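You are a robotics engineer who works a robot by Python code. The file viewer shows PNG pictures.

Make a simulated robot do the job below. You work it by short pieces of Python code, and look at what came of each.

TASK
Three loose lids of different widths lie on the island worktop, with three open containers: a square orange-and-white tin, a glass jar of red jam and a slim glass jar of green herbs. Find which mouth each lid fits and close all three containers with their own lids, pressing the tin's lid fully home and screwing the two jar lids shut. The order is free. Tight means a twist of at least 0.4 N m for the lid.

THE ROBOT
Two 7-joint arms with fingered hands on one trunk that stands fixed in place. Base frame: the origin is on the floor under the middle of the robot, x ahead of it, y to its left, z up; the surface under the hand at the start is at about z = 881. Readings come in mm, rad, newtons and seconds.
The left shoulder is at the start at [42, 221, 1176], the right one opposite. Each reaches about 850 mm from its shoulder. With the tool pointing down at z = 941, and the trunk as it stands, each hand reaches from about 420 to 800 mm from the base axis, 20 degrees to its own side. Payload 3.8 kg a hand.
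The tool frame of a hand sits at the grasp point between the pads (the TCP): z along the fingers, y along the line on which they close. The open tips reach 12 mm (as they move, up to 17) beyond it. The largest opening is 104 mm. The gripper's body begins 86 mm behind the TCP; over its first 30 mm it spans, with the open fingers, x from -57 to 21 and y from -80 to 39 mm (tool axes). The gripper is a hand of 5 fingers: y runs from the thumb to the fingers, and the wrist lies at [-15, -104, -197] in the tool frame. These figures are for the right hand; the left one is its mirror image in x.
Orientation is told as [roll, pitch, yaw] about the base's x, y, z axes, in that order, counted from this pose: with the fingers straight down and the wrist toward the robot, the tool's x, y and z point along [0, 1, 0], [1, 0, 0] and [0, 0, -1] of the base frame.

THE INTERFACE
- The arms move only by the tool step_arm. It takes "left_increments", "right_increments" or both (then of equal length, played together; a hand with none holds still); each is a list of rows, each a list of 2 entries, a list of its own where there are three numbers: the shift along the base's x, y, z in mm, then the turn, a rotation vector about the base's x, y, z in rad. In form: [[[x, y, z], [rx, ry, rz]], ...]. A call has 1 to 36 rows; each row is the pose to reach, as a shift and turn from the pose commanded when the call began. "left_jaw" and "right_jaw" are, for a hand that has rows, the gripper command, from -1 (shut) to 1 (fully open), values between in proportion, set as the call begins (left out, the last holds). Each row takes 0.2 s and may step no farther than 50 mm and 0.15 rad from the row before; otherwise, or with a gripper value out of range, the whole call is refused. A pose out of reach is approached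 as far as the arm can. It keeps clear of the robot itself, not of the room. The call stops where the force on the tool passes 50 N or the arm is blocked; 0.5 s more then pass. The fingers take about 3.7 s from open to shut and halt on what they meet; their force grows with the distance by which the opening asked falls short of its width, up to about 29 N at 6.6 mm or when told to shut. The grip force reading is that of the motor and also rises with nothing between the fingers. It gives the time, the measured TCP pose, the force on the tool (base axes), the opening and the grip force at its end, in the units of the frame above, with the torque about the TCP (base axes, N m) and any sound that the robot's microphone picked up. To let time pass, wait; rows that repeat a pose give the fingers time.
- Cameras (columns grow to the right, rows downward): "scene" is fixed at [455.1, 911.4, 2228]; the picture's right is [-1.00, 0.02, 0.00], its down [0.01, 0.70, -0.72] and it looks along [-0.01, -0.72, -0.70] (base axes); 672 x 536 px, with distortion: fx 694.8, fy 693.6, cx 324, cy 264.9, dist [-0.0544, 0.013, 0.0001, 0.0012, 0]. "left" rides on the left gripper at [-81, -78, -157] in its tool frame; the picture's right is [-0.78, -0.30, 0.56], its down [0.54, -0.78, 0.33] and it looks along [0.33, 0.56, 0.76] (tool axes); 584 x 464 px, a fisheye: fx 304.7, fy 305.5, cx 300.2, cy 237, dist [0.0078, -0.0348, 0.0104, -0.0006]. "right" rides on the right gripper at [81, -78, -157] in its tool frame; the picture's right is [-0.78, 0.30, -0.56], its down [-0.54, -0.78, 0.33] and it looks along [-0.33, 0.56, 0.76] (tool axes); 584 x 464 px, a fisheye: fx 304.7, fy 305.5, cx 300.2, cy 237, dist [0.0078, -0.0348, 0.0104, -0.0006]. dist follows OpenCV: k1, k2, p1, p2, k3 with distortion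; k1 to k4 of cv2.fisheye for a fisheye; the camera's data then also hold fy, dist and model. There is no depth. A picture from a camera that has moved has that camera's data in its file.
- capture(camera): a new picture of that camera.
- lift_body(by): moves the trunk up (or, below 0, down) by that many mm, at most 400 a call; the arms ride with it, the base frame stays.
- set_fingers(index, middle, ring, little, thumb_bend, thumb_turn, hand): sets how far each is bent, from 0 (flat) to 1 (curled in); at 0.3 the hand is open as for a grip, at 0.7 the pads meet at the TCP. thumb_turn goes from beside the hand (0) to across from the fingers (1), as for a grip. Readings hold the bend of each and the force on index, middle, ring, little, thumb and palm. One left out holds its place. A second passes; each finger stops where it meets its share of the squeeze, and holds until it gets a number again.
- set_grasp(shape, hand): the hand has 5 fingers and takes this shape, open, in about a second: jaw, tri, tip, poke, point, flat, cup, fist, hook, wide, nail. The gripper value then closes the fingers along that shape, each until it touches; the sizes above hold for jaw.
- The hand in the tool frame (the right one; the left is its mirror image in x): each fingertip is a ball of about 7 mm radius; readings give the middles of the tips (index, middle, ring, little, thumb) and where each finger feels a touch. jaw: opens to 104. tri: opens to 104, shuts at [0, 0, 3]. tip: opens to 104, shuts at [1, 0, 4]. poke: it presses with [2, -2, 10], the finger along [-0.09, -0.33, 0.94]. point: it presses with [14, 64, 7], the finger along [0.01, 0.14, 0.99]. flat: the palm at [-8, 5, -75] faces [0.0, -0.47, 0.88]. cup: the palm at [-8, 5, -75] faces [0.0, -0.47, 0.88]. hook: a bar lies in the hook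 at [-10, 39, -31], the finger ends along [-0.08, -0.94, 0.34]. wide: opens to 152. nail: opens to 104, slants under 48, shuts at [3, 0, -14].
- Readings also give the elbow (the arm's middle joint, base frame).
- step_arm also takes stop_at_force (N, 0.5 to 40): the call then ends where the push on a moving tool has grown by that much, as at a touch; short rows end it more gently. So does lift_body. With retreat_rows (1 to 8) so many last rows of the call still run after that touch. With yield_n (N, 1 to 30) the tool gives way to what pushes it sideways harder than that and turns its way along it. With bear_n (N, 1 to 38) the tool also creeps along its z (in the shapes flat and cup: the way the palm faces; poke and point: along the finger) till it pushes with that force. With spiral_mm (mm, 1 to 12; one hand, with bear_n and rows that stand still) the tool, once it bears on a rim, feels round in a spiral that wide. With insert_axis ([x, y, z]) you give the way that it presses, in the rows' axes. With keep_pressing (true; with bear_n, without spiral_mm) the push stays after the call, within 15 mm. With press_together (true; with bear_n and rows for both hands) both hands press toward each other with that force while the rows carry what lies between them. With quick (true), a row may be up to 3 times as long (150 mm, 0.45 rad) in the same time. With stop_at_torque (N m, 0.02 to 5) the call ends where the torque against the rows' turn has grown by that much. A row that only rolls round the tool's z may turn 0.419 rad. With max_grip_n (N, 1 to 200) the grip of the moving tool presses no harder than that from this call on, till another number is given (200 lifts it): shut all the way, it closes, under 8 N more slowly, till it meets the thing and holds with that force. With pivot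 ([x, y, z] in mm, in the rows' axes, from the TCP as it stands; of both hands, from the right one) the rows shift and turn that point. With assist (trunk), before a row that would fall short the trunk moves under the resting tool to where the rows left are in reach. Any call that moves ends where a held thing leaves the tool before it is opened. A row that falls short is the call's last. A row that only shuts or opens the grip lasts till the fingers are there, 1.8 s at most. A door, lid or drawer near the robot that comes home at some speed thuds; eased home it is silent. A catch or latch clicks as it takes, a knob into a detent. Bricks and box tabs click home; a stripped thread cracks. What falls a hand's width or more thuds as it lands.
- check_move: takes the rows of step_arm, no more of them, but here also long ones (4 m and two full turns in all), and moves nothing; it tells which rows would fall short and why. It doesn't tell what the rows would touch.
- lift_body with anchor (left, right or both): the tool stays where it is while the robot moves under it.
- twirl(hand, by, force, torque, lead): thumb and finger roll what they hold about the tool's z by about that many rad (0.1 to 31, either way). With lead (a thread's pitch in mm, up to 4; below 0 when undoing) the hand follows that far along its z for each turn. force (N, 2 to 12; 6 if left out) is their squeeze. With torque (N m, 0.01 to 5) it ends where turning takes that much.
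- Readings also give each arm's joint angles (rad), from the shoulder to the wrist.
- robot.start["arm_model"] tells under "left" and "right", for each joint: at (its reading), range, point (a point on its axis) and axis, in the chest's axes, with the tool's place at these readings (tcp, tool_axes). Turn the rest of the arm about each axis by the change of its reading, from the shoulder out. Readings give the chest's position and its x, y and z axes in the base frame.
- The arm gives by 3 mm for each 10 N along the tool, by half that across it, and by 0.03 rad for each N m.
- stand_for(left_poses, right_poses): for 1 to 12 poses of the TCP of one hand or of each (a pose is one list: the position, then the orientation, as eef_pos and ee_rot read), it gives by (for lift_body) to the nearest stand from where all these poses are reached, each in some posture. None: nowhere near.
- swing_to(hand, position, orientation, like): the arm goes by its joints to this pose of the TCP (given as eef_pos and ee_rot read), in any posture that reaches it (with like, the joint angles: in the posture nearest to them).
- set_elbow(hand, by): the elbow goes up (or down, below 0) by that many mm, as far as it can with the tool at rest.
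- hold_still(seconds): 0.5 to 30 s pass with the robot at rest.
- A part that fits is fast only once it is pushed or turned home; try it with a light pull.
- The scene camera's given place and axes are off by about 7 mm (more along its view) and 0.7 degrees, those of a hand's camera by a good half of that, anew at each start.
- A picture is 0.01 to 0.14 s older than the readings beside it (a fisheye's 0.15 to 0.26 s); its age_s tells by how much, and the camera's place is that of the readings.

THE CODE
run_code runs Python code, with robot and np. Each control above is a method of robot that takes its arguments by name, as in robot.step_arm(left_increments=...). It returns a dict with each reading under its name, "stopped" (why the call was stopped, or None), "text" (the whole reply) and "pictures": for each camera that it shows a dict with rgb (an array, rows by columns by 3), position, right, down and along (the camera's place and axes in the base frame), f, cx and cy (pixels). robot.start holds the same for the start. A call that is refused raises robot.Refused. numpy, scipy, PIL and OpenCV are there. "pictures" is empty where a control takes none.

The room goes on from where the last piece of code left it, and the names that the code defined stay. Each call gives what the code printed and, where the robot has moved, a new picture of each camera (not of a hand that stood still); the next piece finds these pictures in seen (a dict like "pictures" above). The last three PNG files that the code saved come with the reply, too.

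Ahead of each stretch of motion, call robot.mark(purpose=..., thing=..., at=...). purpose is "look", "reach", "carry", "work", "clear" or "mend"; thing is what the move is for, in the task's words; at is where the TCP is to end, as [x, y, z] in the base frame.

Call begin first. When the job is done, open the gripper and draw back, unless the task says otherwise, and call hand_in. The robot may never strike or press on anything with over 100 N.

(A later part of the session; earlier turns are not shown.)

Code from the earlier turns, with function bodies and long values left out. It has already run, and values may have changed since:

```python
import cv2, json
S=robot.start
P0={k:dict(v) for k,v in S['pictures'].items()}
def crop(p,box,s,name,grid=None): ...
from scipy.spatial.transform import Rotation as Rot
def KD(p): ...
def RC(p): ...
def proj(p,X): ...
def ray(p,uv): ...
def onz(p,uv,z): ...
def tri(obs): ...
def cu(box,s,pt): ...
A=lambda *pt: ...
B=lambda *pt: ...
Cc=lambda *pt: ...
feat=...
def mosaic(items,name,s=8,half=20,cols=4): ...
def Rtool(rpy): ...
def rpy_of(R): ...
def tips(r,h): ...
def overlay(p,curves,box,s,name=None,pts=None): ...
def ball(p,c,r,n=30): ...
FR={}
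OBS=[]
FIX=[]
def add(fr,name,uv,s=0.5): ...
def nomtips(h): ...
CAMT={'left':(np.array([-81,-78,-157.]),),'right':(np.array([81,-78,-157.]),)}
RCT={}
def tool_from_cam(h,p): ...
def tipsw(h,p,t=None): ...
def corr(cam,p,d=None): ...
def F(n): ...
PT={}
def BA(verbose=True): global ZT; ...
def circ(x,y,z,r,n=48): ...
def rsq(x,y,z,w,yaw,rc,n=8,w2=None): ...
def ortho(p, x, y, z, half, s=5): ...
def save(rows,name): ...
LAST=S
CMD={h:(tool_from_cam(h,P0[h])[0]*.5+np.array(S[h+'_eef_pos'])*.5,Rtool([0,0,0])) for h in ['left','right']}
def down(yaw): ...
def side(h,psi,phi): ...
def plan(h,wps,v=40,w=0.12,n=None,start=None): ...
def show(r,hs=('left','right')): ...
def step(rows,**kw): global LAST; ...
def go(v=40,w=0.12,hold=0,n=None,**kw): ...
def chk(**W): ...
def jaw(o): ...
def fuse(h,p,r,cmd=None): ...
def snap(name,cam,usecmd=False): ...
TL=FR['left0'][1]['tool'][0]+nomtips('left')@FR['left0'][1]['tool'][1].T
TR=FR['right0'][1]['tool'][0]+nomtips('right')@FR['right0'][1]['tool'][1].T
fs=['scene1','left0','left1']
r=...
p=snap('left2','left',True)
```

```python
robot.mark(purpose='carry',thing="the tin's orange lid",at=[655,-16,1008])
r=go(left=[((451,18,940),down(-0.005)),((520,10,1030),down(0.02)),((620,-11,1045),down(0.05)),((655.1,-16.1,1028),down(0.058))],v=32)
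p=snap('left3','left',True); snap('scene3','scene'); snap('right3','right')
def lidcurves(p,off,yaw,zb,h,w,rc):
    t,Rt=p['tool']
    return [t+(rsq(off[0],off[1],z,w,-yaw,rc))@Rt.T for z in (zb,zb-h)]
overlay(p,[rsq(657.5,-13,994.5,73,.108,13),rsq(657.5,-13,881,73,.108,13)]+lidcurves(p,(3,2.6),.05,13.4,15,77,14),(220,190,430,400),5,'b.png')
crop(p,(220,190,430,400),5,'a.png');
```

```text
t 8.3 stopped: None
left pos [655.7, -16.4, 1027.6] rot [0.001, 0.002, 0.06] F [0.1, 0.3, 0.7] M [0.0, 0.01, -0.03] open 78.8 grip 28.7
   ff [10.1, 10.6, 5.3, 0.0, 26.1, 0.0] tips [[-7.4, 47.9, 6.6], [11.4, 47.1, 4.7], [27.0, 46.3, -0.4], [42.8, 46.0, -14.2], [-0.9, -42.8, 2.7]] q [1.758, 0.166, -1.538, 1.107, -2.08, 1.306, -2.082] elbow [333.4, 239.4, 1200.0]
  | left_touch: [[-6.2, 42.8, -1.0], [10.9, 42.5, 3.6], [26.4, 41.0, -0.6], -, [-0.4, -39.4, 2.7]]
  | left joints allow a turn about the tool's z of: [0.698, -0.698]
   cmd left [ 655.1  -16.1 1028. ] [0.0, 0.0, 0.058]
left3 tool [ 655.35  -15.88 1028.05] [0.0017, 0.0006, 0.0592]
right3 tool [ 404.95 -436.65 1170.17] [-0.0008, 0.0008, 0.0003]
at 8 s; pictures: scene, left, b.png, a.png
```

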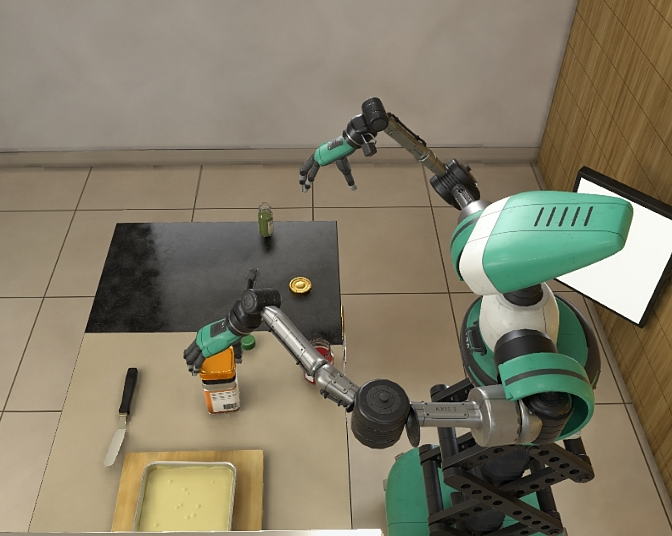

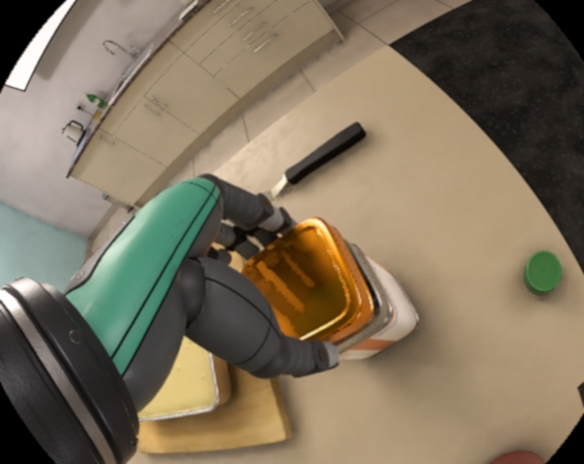

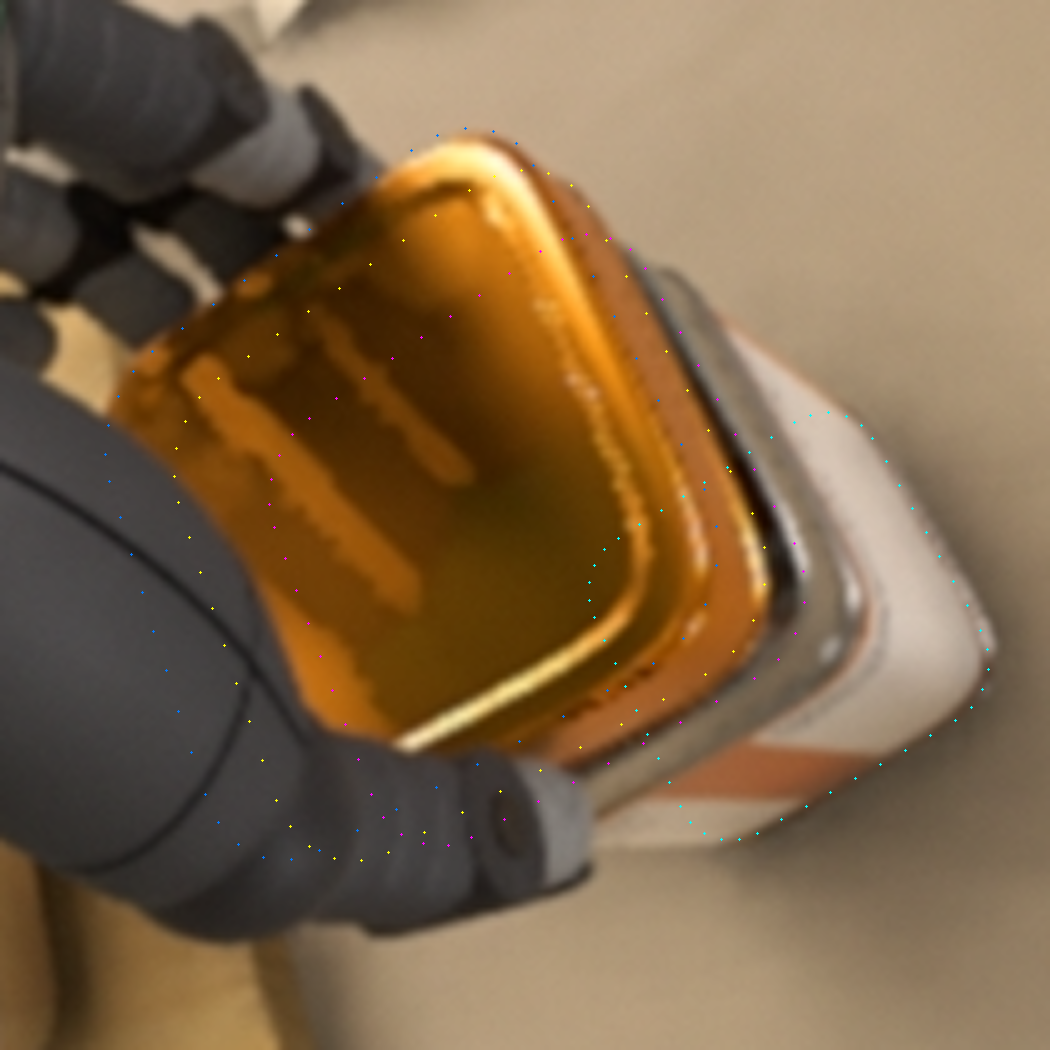

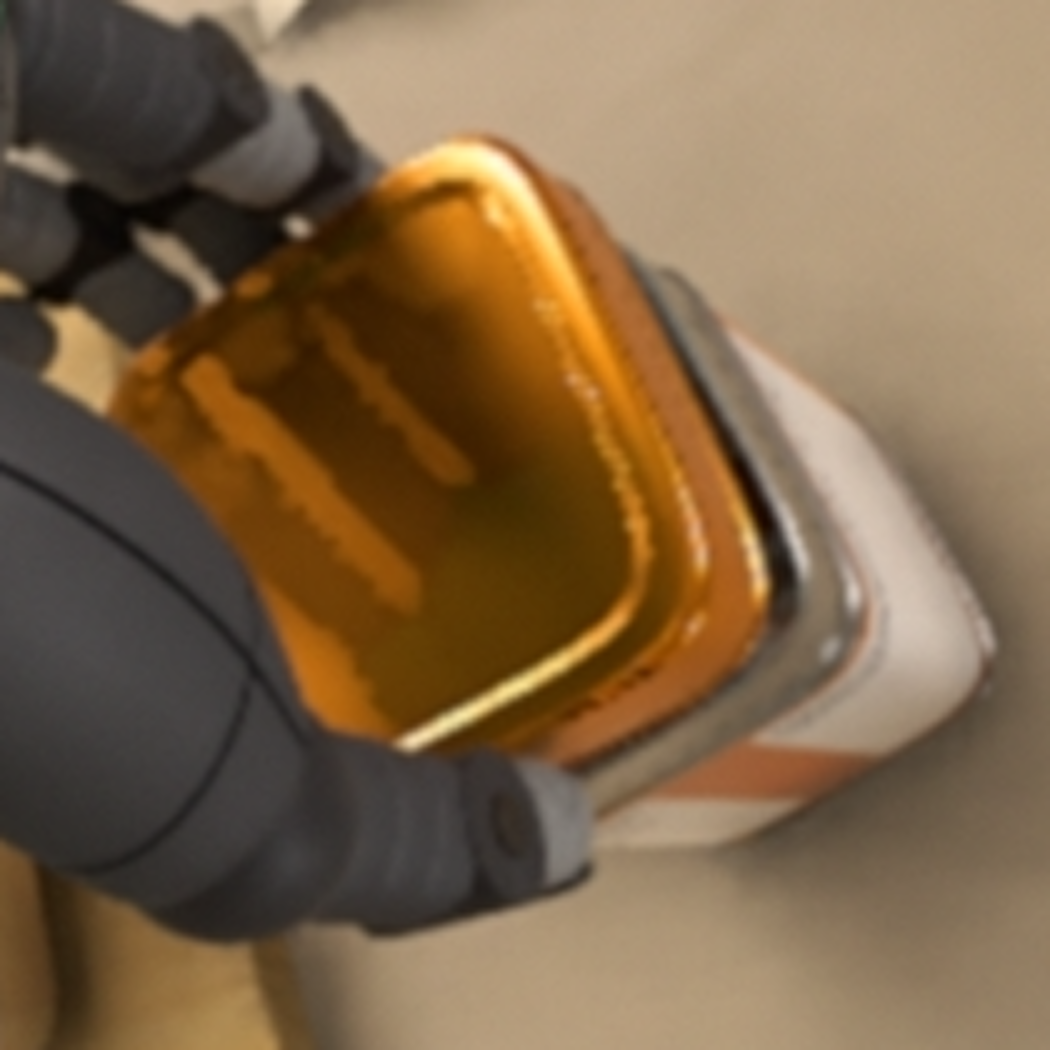

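```python
def plane(p,o,ex,ey,hw,hh,s=5,grid=10):
    gx=(np.arange(int(2*hw*s))+.5)/s-hw; gy=(np.arange(int(2*hh*s))+.5)/s-hh
    U,V=np.meshgrid(gx,gy)
    X=np.array(o,float)+U.reshape(-1,1)*np.array(ex)-V.reshape(-1,1)*np.array(ey)
    uv=proj(p,X).astype(np.float32).reshape(U.shape+(2,))
    im=cv2.remap(p['rgb'],uv[...,0],uv[...,1],cv2.INTER_CUBIC)
    for k in range(-200,201,grid):
        for j in range(-200,201,grid):
            cv2.circle(im,(int((hw+k)*s),int((hh+j)*s)),2 if k==j==0 else 1,(0,255,255),-1)
    return im
def top(p,x,y,z,yaw,half,s=6):
    c,n=np.cos(yaw),np.sin(yaw); return plane(p,(x,y,z),(n,-c,0),(c,n,0),half,half,s)
def front(p,o,hw,hh,s=6):
    d=np.array(o,float)-RC(p)[1]; d[2]=0; d/=np.linalg.norm(d)
    return plane(p,o,(d[1],-d[0],0),(0,0,1),hw,hh,s)
p=F('left3')
save([[top(p,657.5,-13,1029.4,.108,50),top(F('left1'),449.5,21,896,-.008,50)],[top(p,657.5,-13,1014.7,.108,50),top(p,657.5,-13,994.5,.108,50)]],'a.png')
cur=[rsq(657.5,-13,994.5,73,.108,13),rsq(657.5,-13,881,73,.108,13)]+lidcurves(p,(3,2.6),.05,13.4,15,77,14)
save([[overlay(F('scene3'),cur,(180,335,260,420),8),overlay(F('right3'),cur,(35,0,120,100),7)]],'b.png')
mosaic([(p,proj(p,PT[n])[0]) for n in ['n1','f1','green']]+[(F('left2'),proj(F('left2'),PT[n])[0]) for n in ['n2','green']],'c.png',s=8,half=24,cols=3)
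```

```text
at 8 s; pictures: a.png, b.png, c.png
```

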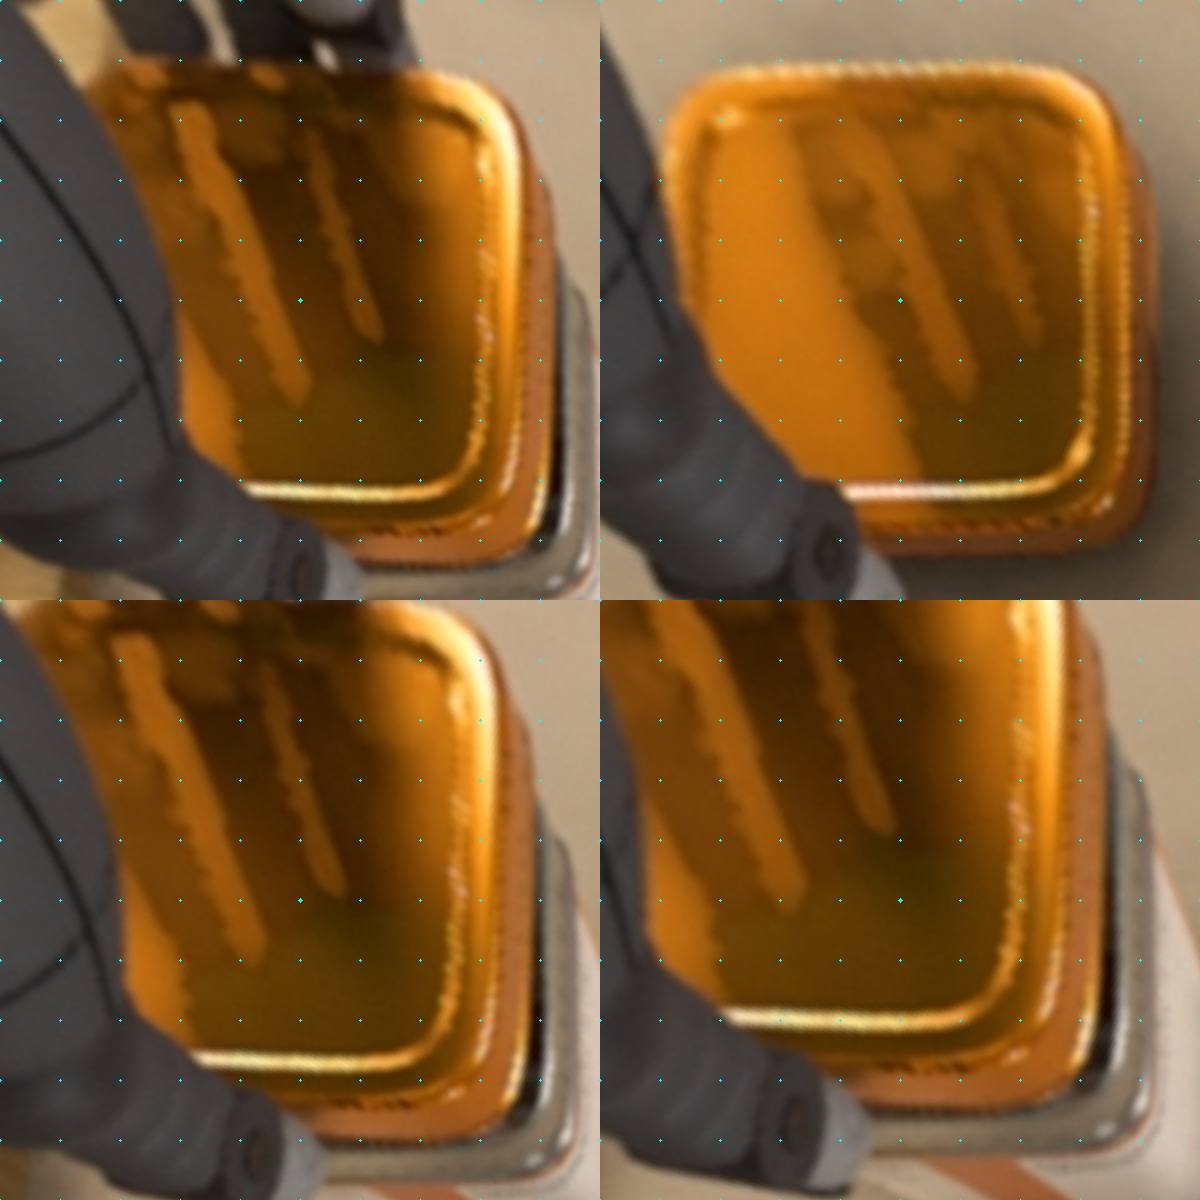

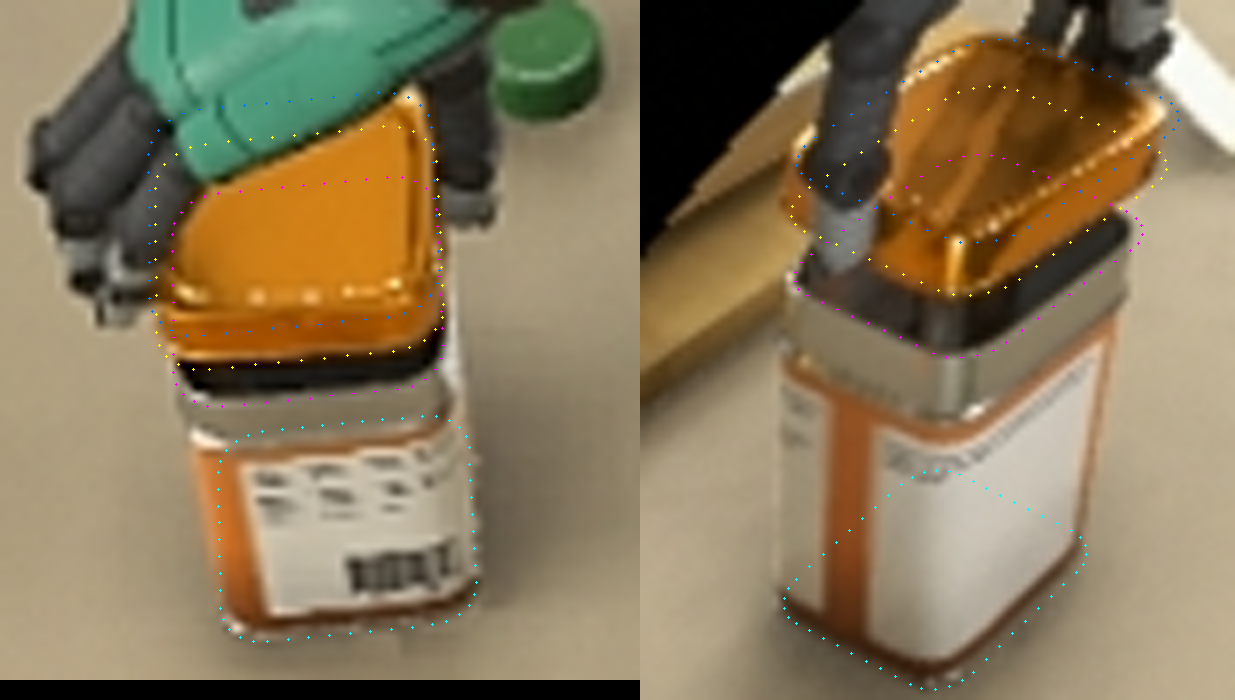

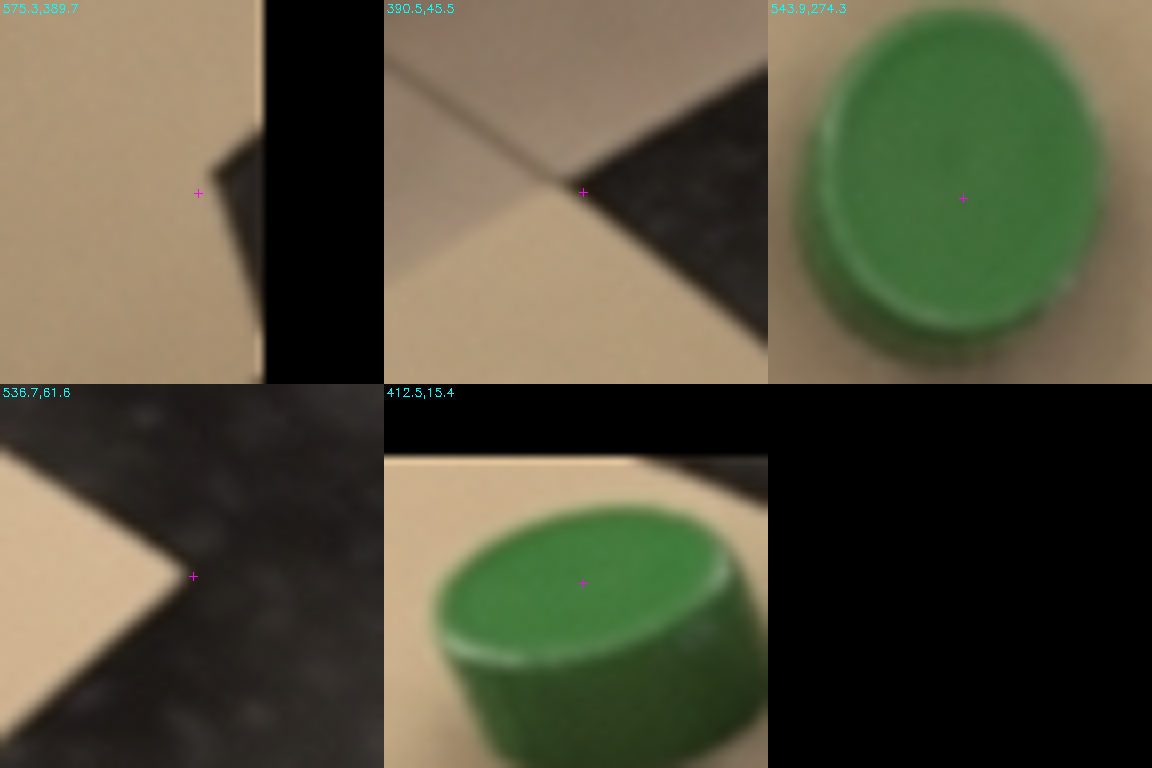

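```python
add('left3','n1',(576.9,387.2));add('left3','f1',(388.3,44.4));add('left3','green',(543.5,270.6),.8)
add('left2','n2',(536.2,61.3));add('left2','green',(412.6,15.5),.8)
OBS[:]=[o for o in OBS if o[1]!='jam']
BA()
p=F('left3')
save([[top(F(f),659,-13,996,.108,48,5) for f in ['scene1','left0','right0']],[top(F(f),659,-13,996,.108,48,5) for f in ['left1','left2','left3']]],'a.png')
save([[top(F(f),659,-13,881,.108,48,5) for f in ['scene1','left0','right0']],[top(F(f),659,-13,881,.108,48,5) for f in ['left1','left2','left3']]],'b.png')
```

```text
left0 f1 [-1.11  0.01]
left3 f1 [1.07 0.59]
left0 tip [1.07 0.09]
left0 tip [ 1.35 -0.06]
left0 tip [1.33 0.11]
left0 tip [-1.2   0.79]
right0 tip [ 0.04 -0.29]
right0 tip [-1.12 -1.25]
right0 tip [-0.57 -0.11]
right0 tip [0.73 0.85]
scene0 tip [0.07 0.14]
scene0 tip [0.1  0.13]
scene0 tip [ 0.01 -0.22]
scene0 tip [-0.63 -0.17]
scene [ 1.97  0.28 -7.69] [ 0.23 -0.45  0.02] sd [4.6  4.31 4.38] [0.15 0.16 0.13]
left [0.04 2.99 2.45] [-0.03 -0.54 -0.22] sd [0.71 0.68 0.96] [0.11 0.13 0.13]
right [2.72 1.86 0.56] [ 0.3  -0.35 -0.33] sd [0.86 0.92 1.27] [0.15 0.16 0.13]
zt 880.3397395652536 cost 19.938955553240124
f1 [1028.39 -223.19  880.37] [2.18 1.42 0.84]
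f2 [1028.97 -647.71  880.36] [2.81 2.52 0.84]
gold [ 480.22 -369.8   894.11] [1.38 1.39 2.67]
green [ 611.07 -181.03  897.03] [1.03 0.82 1.13]
n1 [ 494.86 -171.36  880.23] [0.82 0.76 0.81]
n2 [ 499.61 -222.6   880.36] [0.87 0.87 0.82]
n3 [ 375.34 -175.68  880.32] [1.07 1.1  0.84]
at 8 s; pictures: a.png, b.png
```

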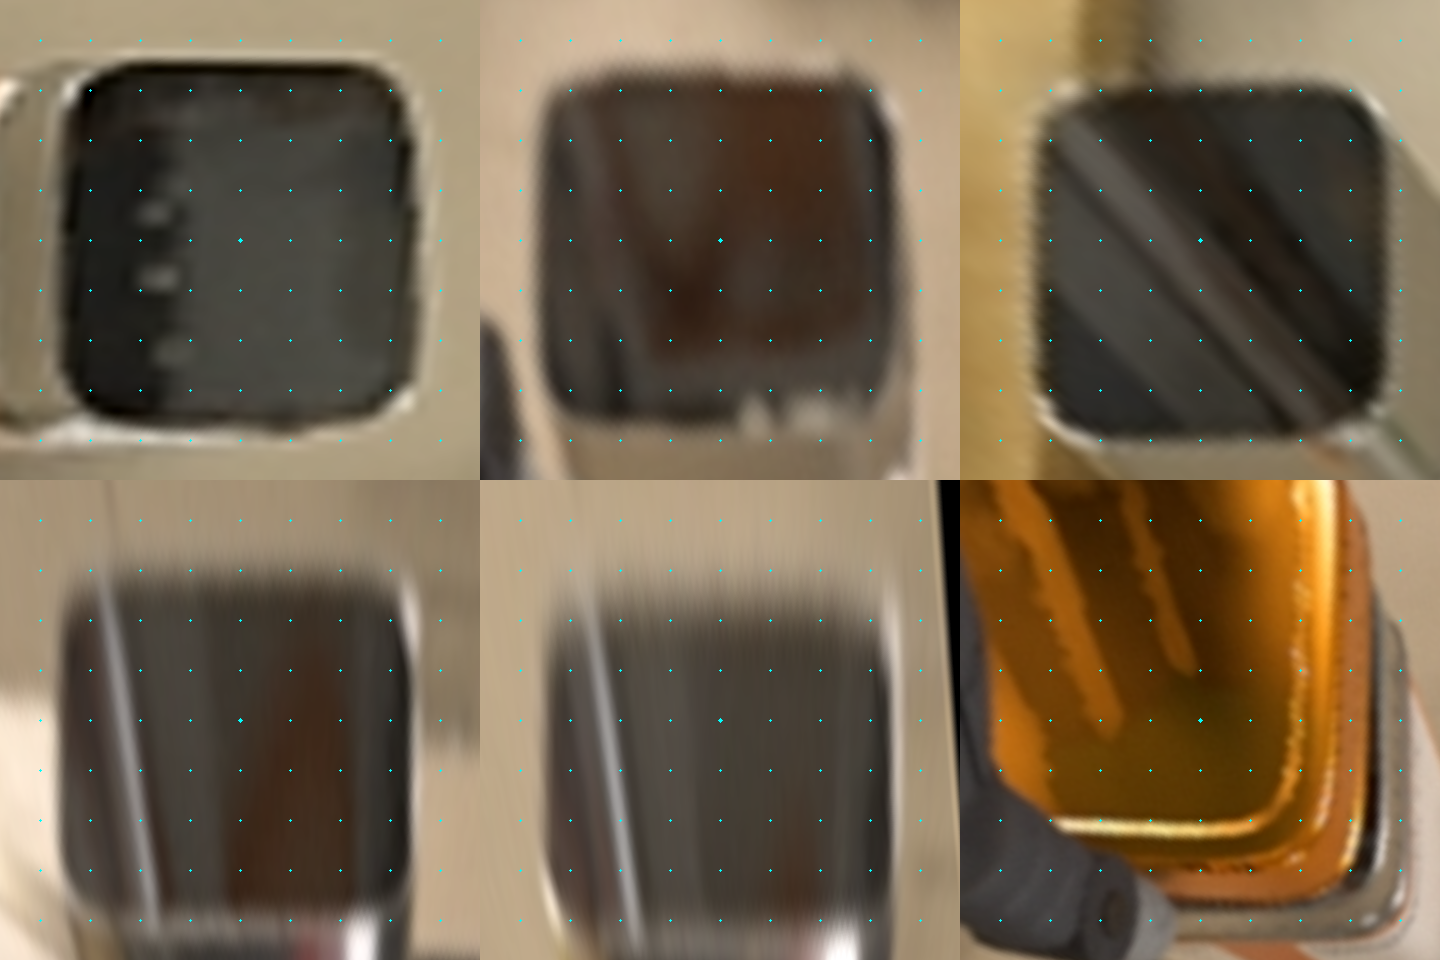

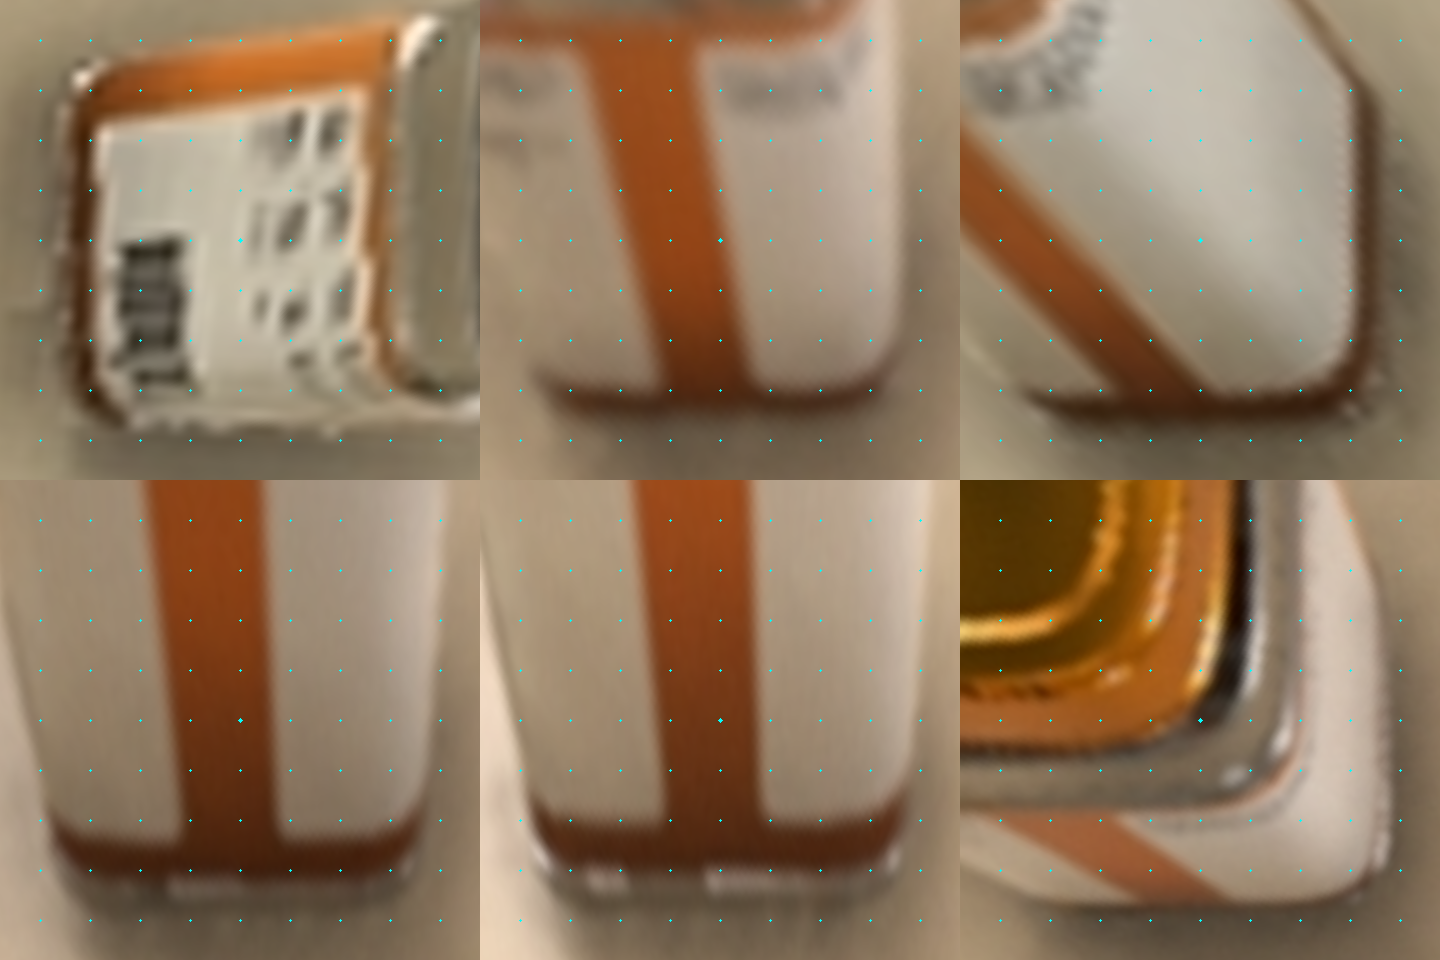

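```python
robot.mark(purpose='carry',thing="the tin's orange lid",at=[655.7,-16.7,1000])
r=go(left=[((655.7,-16.7,1014),down(0.091)),((655.7,-16.7,995),down(0.091))],v=3.5,stop_at_force=4)
p=snap('left4','left'); snap('scene4','scene'); snap('right4','right')
save([[crop(F('scene4'),(180,335,260,420),6,None),crop(F('right4'),(35,0,120,100),5,None),crop(p,(220,190,430,400),3,None)]],'b.png')
```

```text
t 10.8 stopped: stopped in row 10 (left hand): the force on the tool changed by as much as was asked; the commanded pose now lies on the row's line, as far along as the tool got
left pos [656.5, -18.2, 1006.4] rot [0.004, -0.001, 0.089] F [-0.7, 0.1, 1.5] M [0.0, -0.03, 0.0] open 79.4 grip 28.9
   ff [9.9, 10.5, 4.9, 0.0, 25.4, 0.0] tips [[-7.4, 47.9, 6.6], [11.4, 47.1, 4.7], [28.8, 45.7, 1.2], [42.8, 46.0, -14.2], [0.1, -43.0, 3.8]] q [1.73, 0.15, -1.564, 1.096, -2.108, 1.288, -2.033] elbow [337.3, 235.6, 1192.3]
  | left_touch: [[-6.1, 43.0, -0.2], [10.3, 43.5, 3.9], [26.9, 41.5, 1.7], -, [0.2, -38.7, 3.1]]
  | left joints allow a turn about the tool's z of: [0.698, -0.698]
  | stopped in row 10 (left hand): the force on the tool changed by as much as was asked; the commanded pose now lies on the row's line, as far along as the tool got
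   cmd left [ 656.5  -18.2 1006.4] [0.004, -0.001, 0.089]
left4 tool [ 656.69  -17.65 1006.55] [0.0036, -0.0008, 0.0888]
right4 tool [ 405.04 -436.75 1169.94] [-0.0005, 0.0019, 0.0004]
at 11 s; pictures: scene, left, b.png
```

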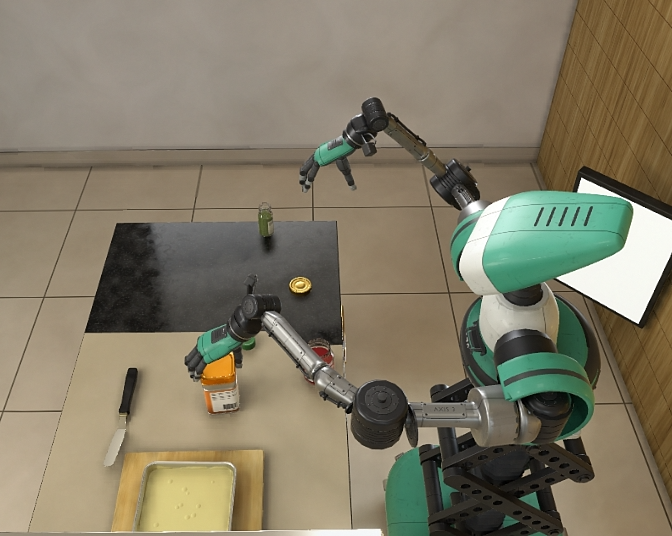

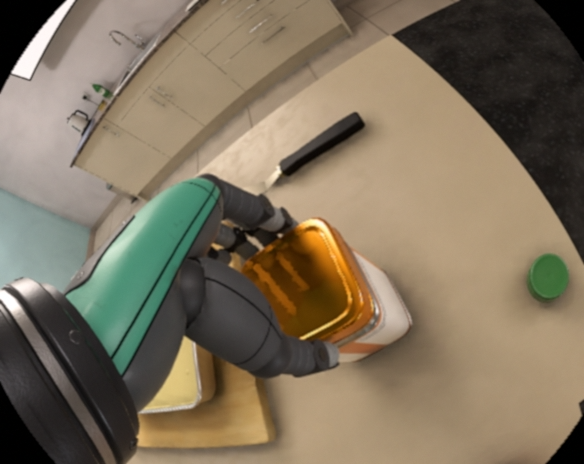

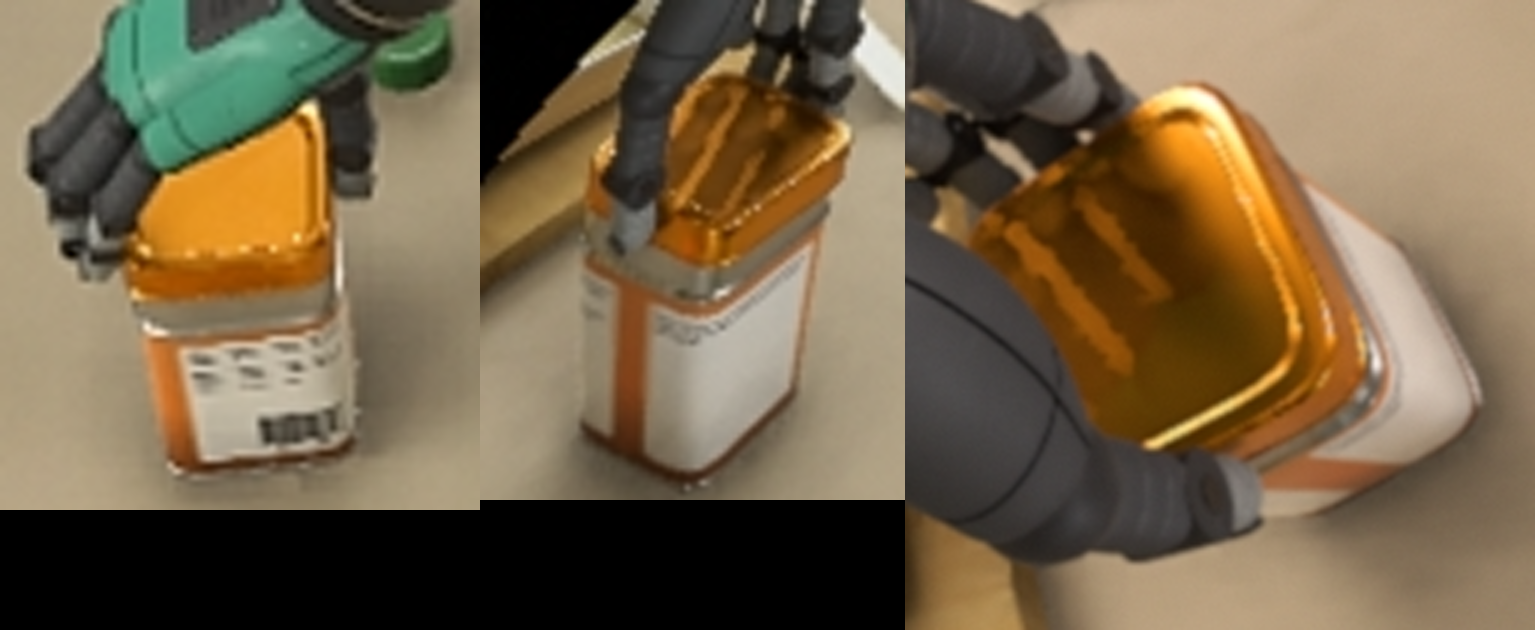

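```python
p=F('left4')
def prof(p,x,y,z,yaw,edge,along,rng=(30,46)):
    c,n=np.cos(yaw),np.sin(yaw); ex=np.array([c,n,0]);ey=np.array([-n,c,0])
    d,t={'near':(-ex,ey),'right':(-ey,ex),'far':(ex,ey),'left':(ey,ex)}[edge]
    return plane(p,np.array([x,y,z])+d*38,t,d,45,9,14,2)
save([[top(p,658,-12.8,993,.108,50,7),top(p,658,-12.8,1008,.108,50,7)],[top(F('left3'),658,-12.8,993.5,.108,50,7),top(F('left1'),450,20.3,895.5,-.008,50,7)]],'a.png')
save([[top(p,658,-12.8,975,.108,50,7),top(F('left3'),658,-12.8,975,.108,50,7)],[plane(F('left2'),(658-36*np.cos(.108),-12.8-36*np.sin(.108),980),(np.sin(.108),-np.cos(.108),0),(0,0,1),50,30,7)]],'b.png')
```

```text
at 11 s; pictures: a.png, b.png
```

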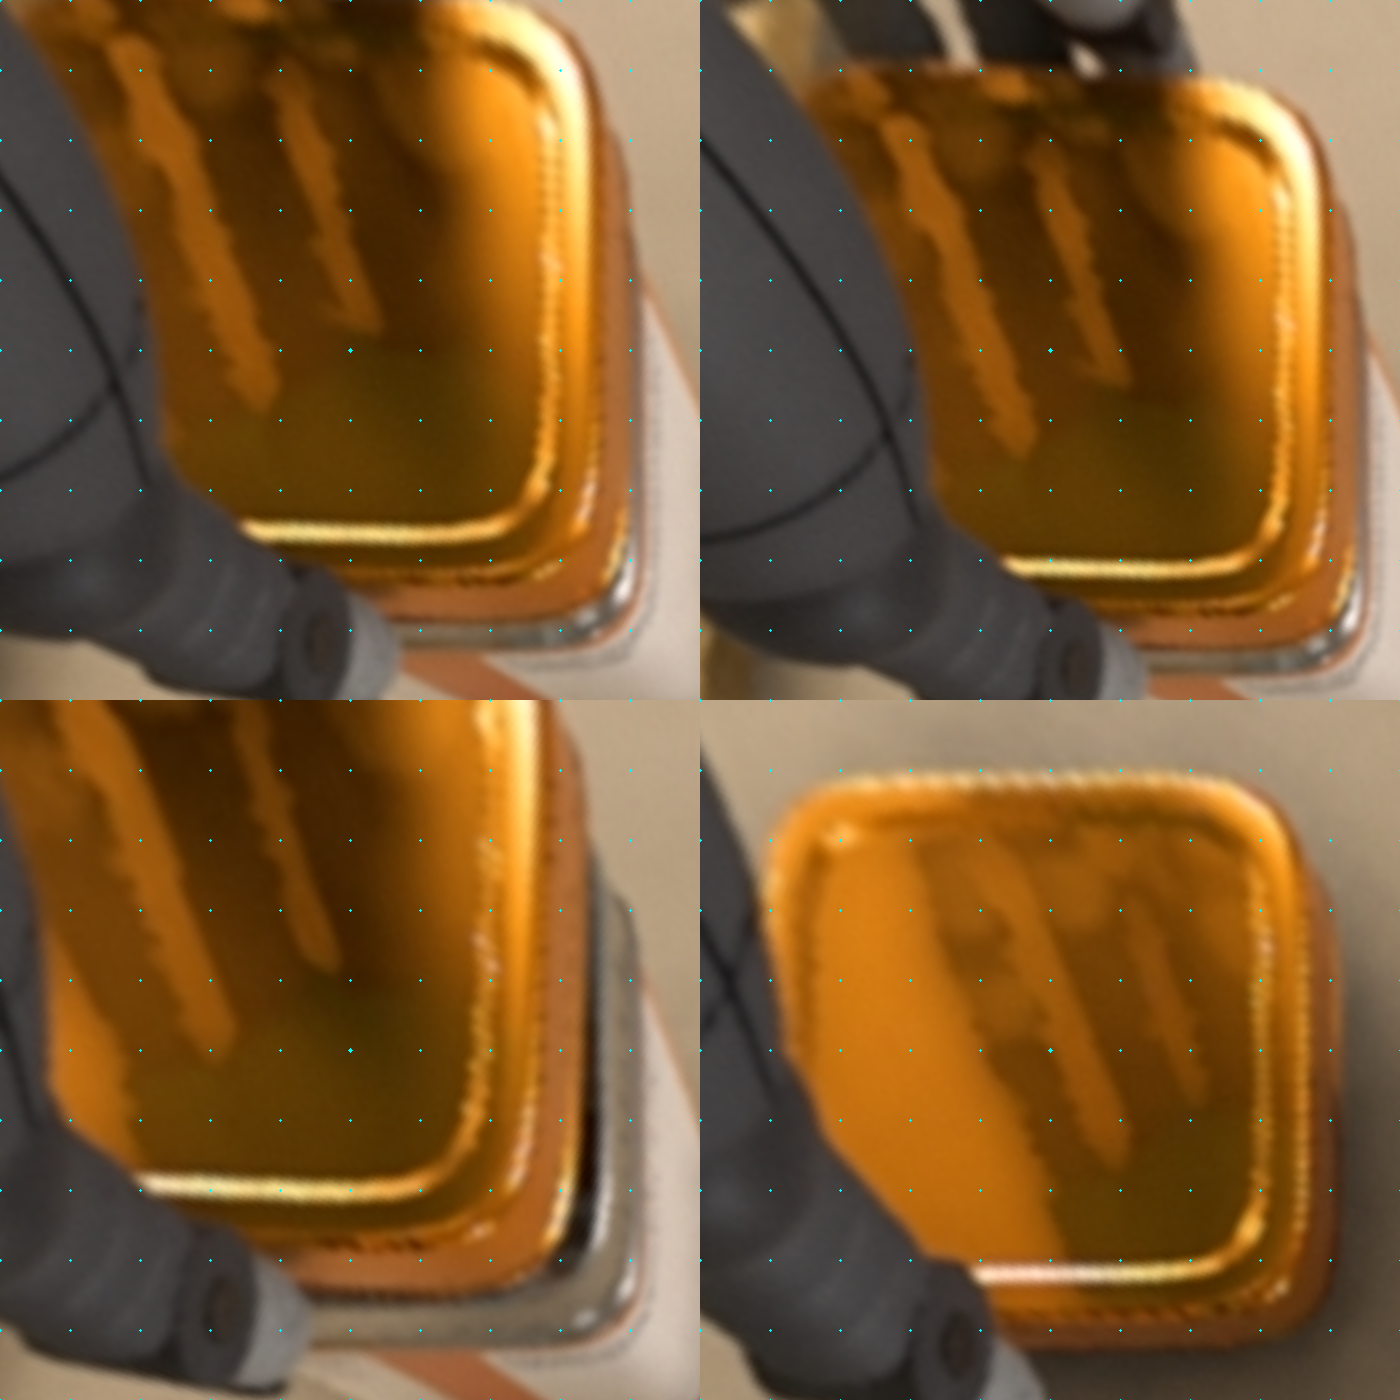

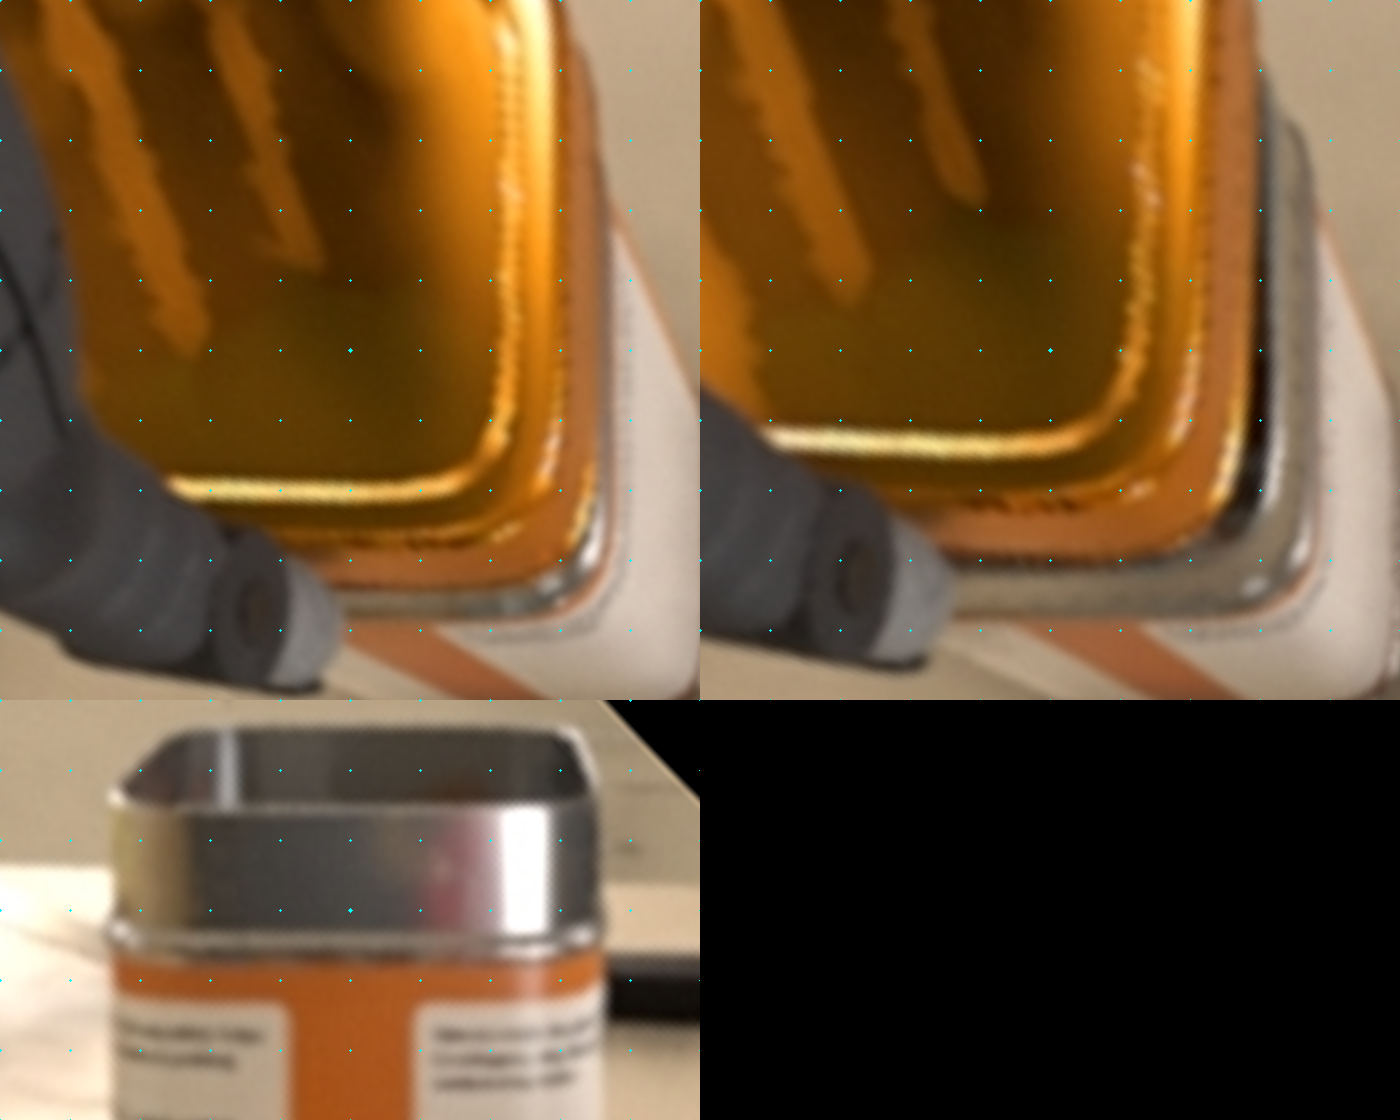

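```python
robot.mark(purpose='work',thing="the tin's orange lid",at=[655.8,-16.5,991])
r=step({'left':[[[-0.8,1.2,0],[0,0,0.003]]]*6},bear_n=8)
p=snap('left5','left'); snap('scene5','scene'); snap('right5','right')
save([[crop(F('scene5'),(180,335,260,420),6,None),crop(F('right5'),(35,0,120,100),5,None),crop(p,(220,190,430,400),3,None)]],'b.png')
```

```text
t 12.6 stopped: None
left pos [656.0, -17.8, 999.9] rot [0.001, -0.006, 0.096] F [1.0, -1.2, 4.9] M [0.24, -0.2, -0.01] open 80.3 grip 29.1
   ff [9.1, 11.0, 4.9, 0.1, 24.4, 0.0] tips [[-5.9, 48.6, 5.9], [11.4, 47.1, 4.7], [27.2, 45.6, 0.8], [42.8, 46.0, -14.2], [0.1, -43.0, 3.8]] q [1.721, 0.157, -1.571, 1.107, -2.119, 1.283, -2.018] elbow [337.7, 238.8, 1187.1]
  | left_mean force: [0.62, -0.66, 4.97]
  | left_touch: [[-6.4, 44.0, 0.4], [11.2, 43.4, 3.9], [26.0, 40.7, 0.1], -, [0.3, -39.1, 3.8]]
  | right_mean force: [0.0, 0.0, -0.17]
  | left joints allow a turn about the tool's z of: [0.698, -0.698]
   cmd left [656.  -17.8 999.9] [0.001, -0.006, 0.096]
left5 tool [ 655.74  -17.59 1000.07] [0.0024, -0.0064, 0.0954]
right5 tool [ 404.62 -437.49 1169.45] [-0.0018, 0.0002, 0.0005]
at 13 s; pictures: scene, left, b.png
```

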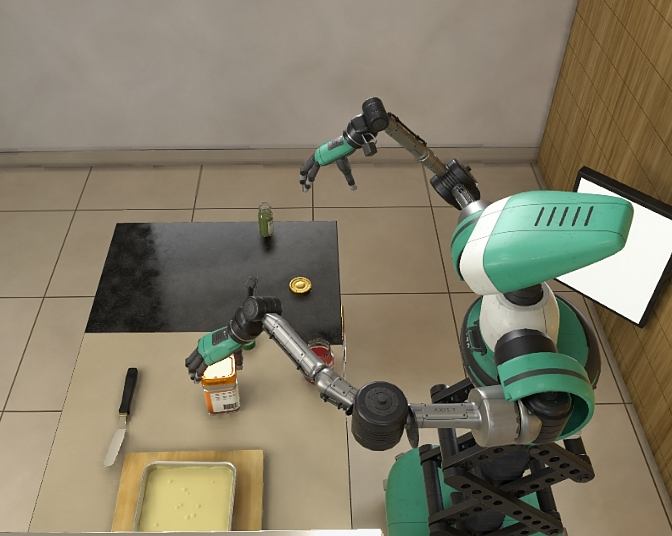

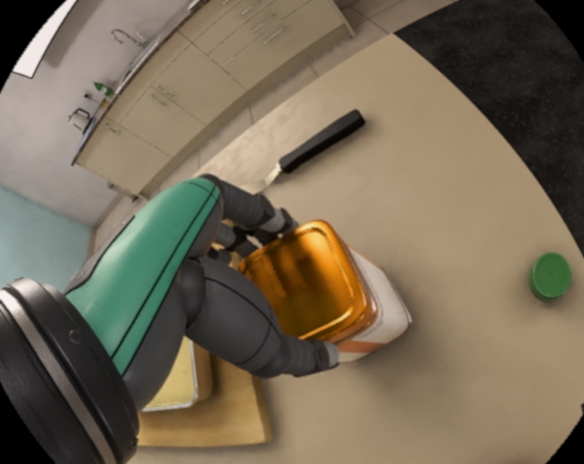

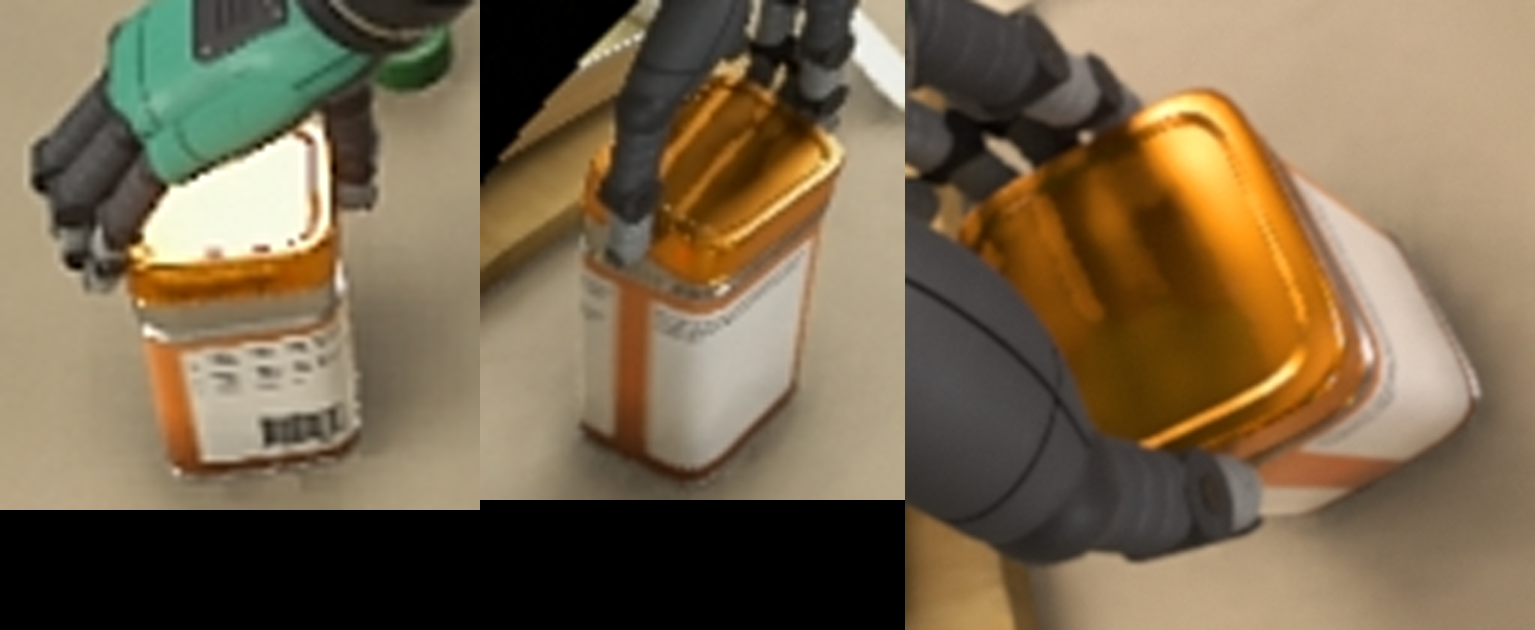

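```python
def lidm(c,rpy,w=77.8,h=18,rc=15.5):
    R=Rot.from_euler('xyz',rpy).as_matrix()
    return [np.array(c)+rsq(0,0,0,w,0,rc)@R.T,np.array(c)+rsq(0,0,h-2,w-1,0,rc)@R.T]
def tinm(x=658,y=-12.8,yaw=.108): return [rsq(x,y,994.5,72.5,yaw,13),rsq(x,y,973,73.5,yaw,13)]
crop(F('scene5'),(195,350,245,400),18,'a.png',5);crop(F('right5'),(50,8,115,68),16,'b.png',5);crop(F('left5'),(230,210,390,360),6,'c.png',10);
```

```text
at 13 s; pictures: a.png, b.png, c.png
```

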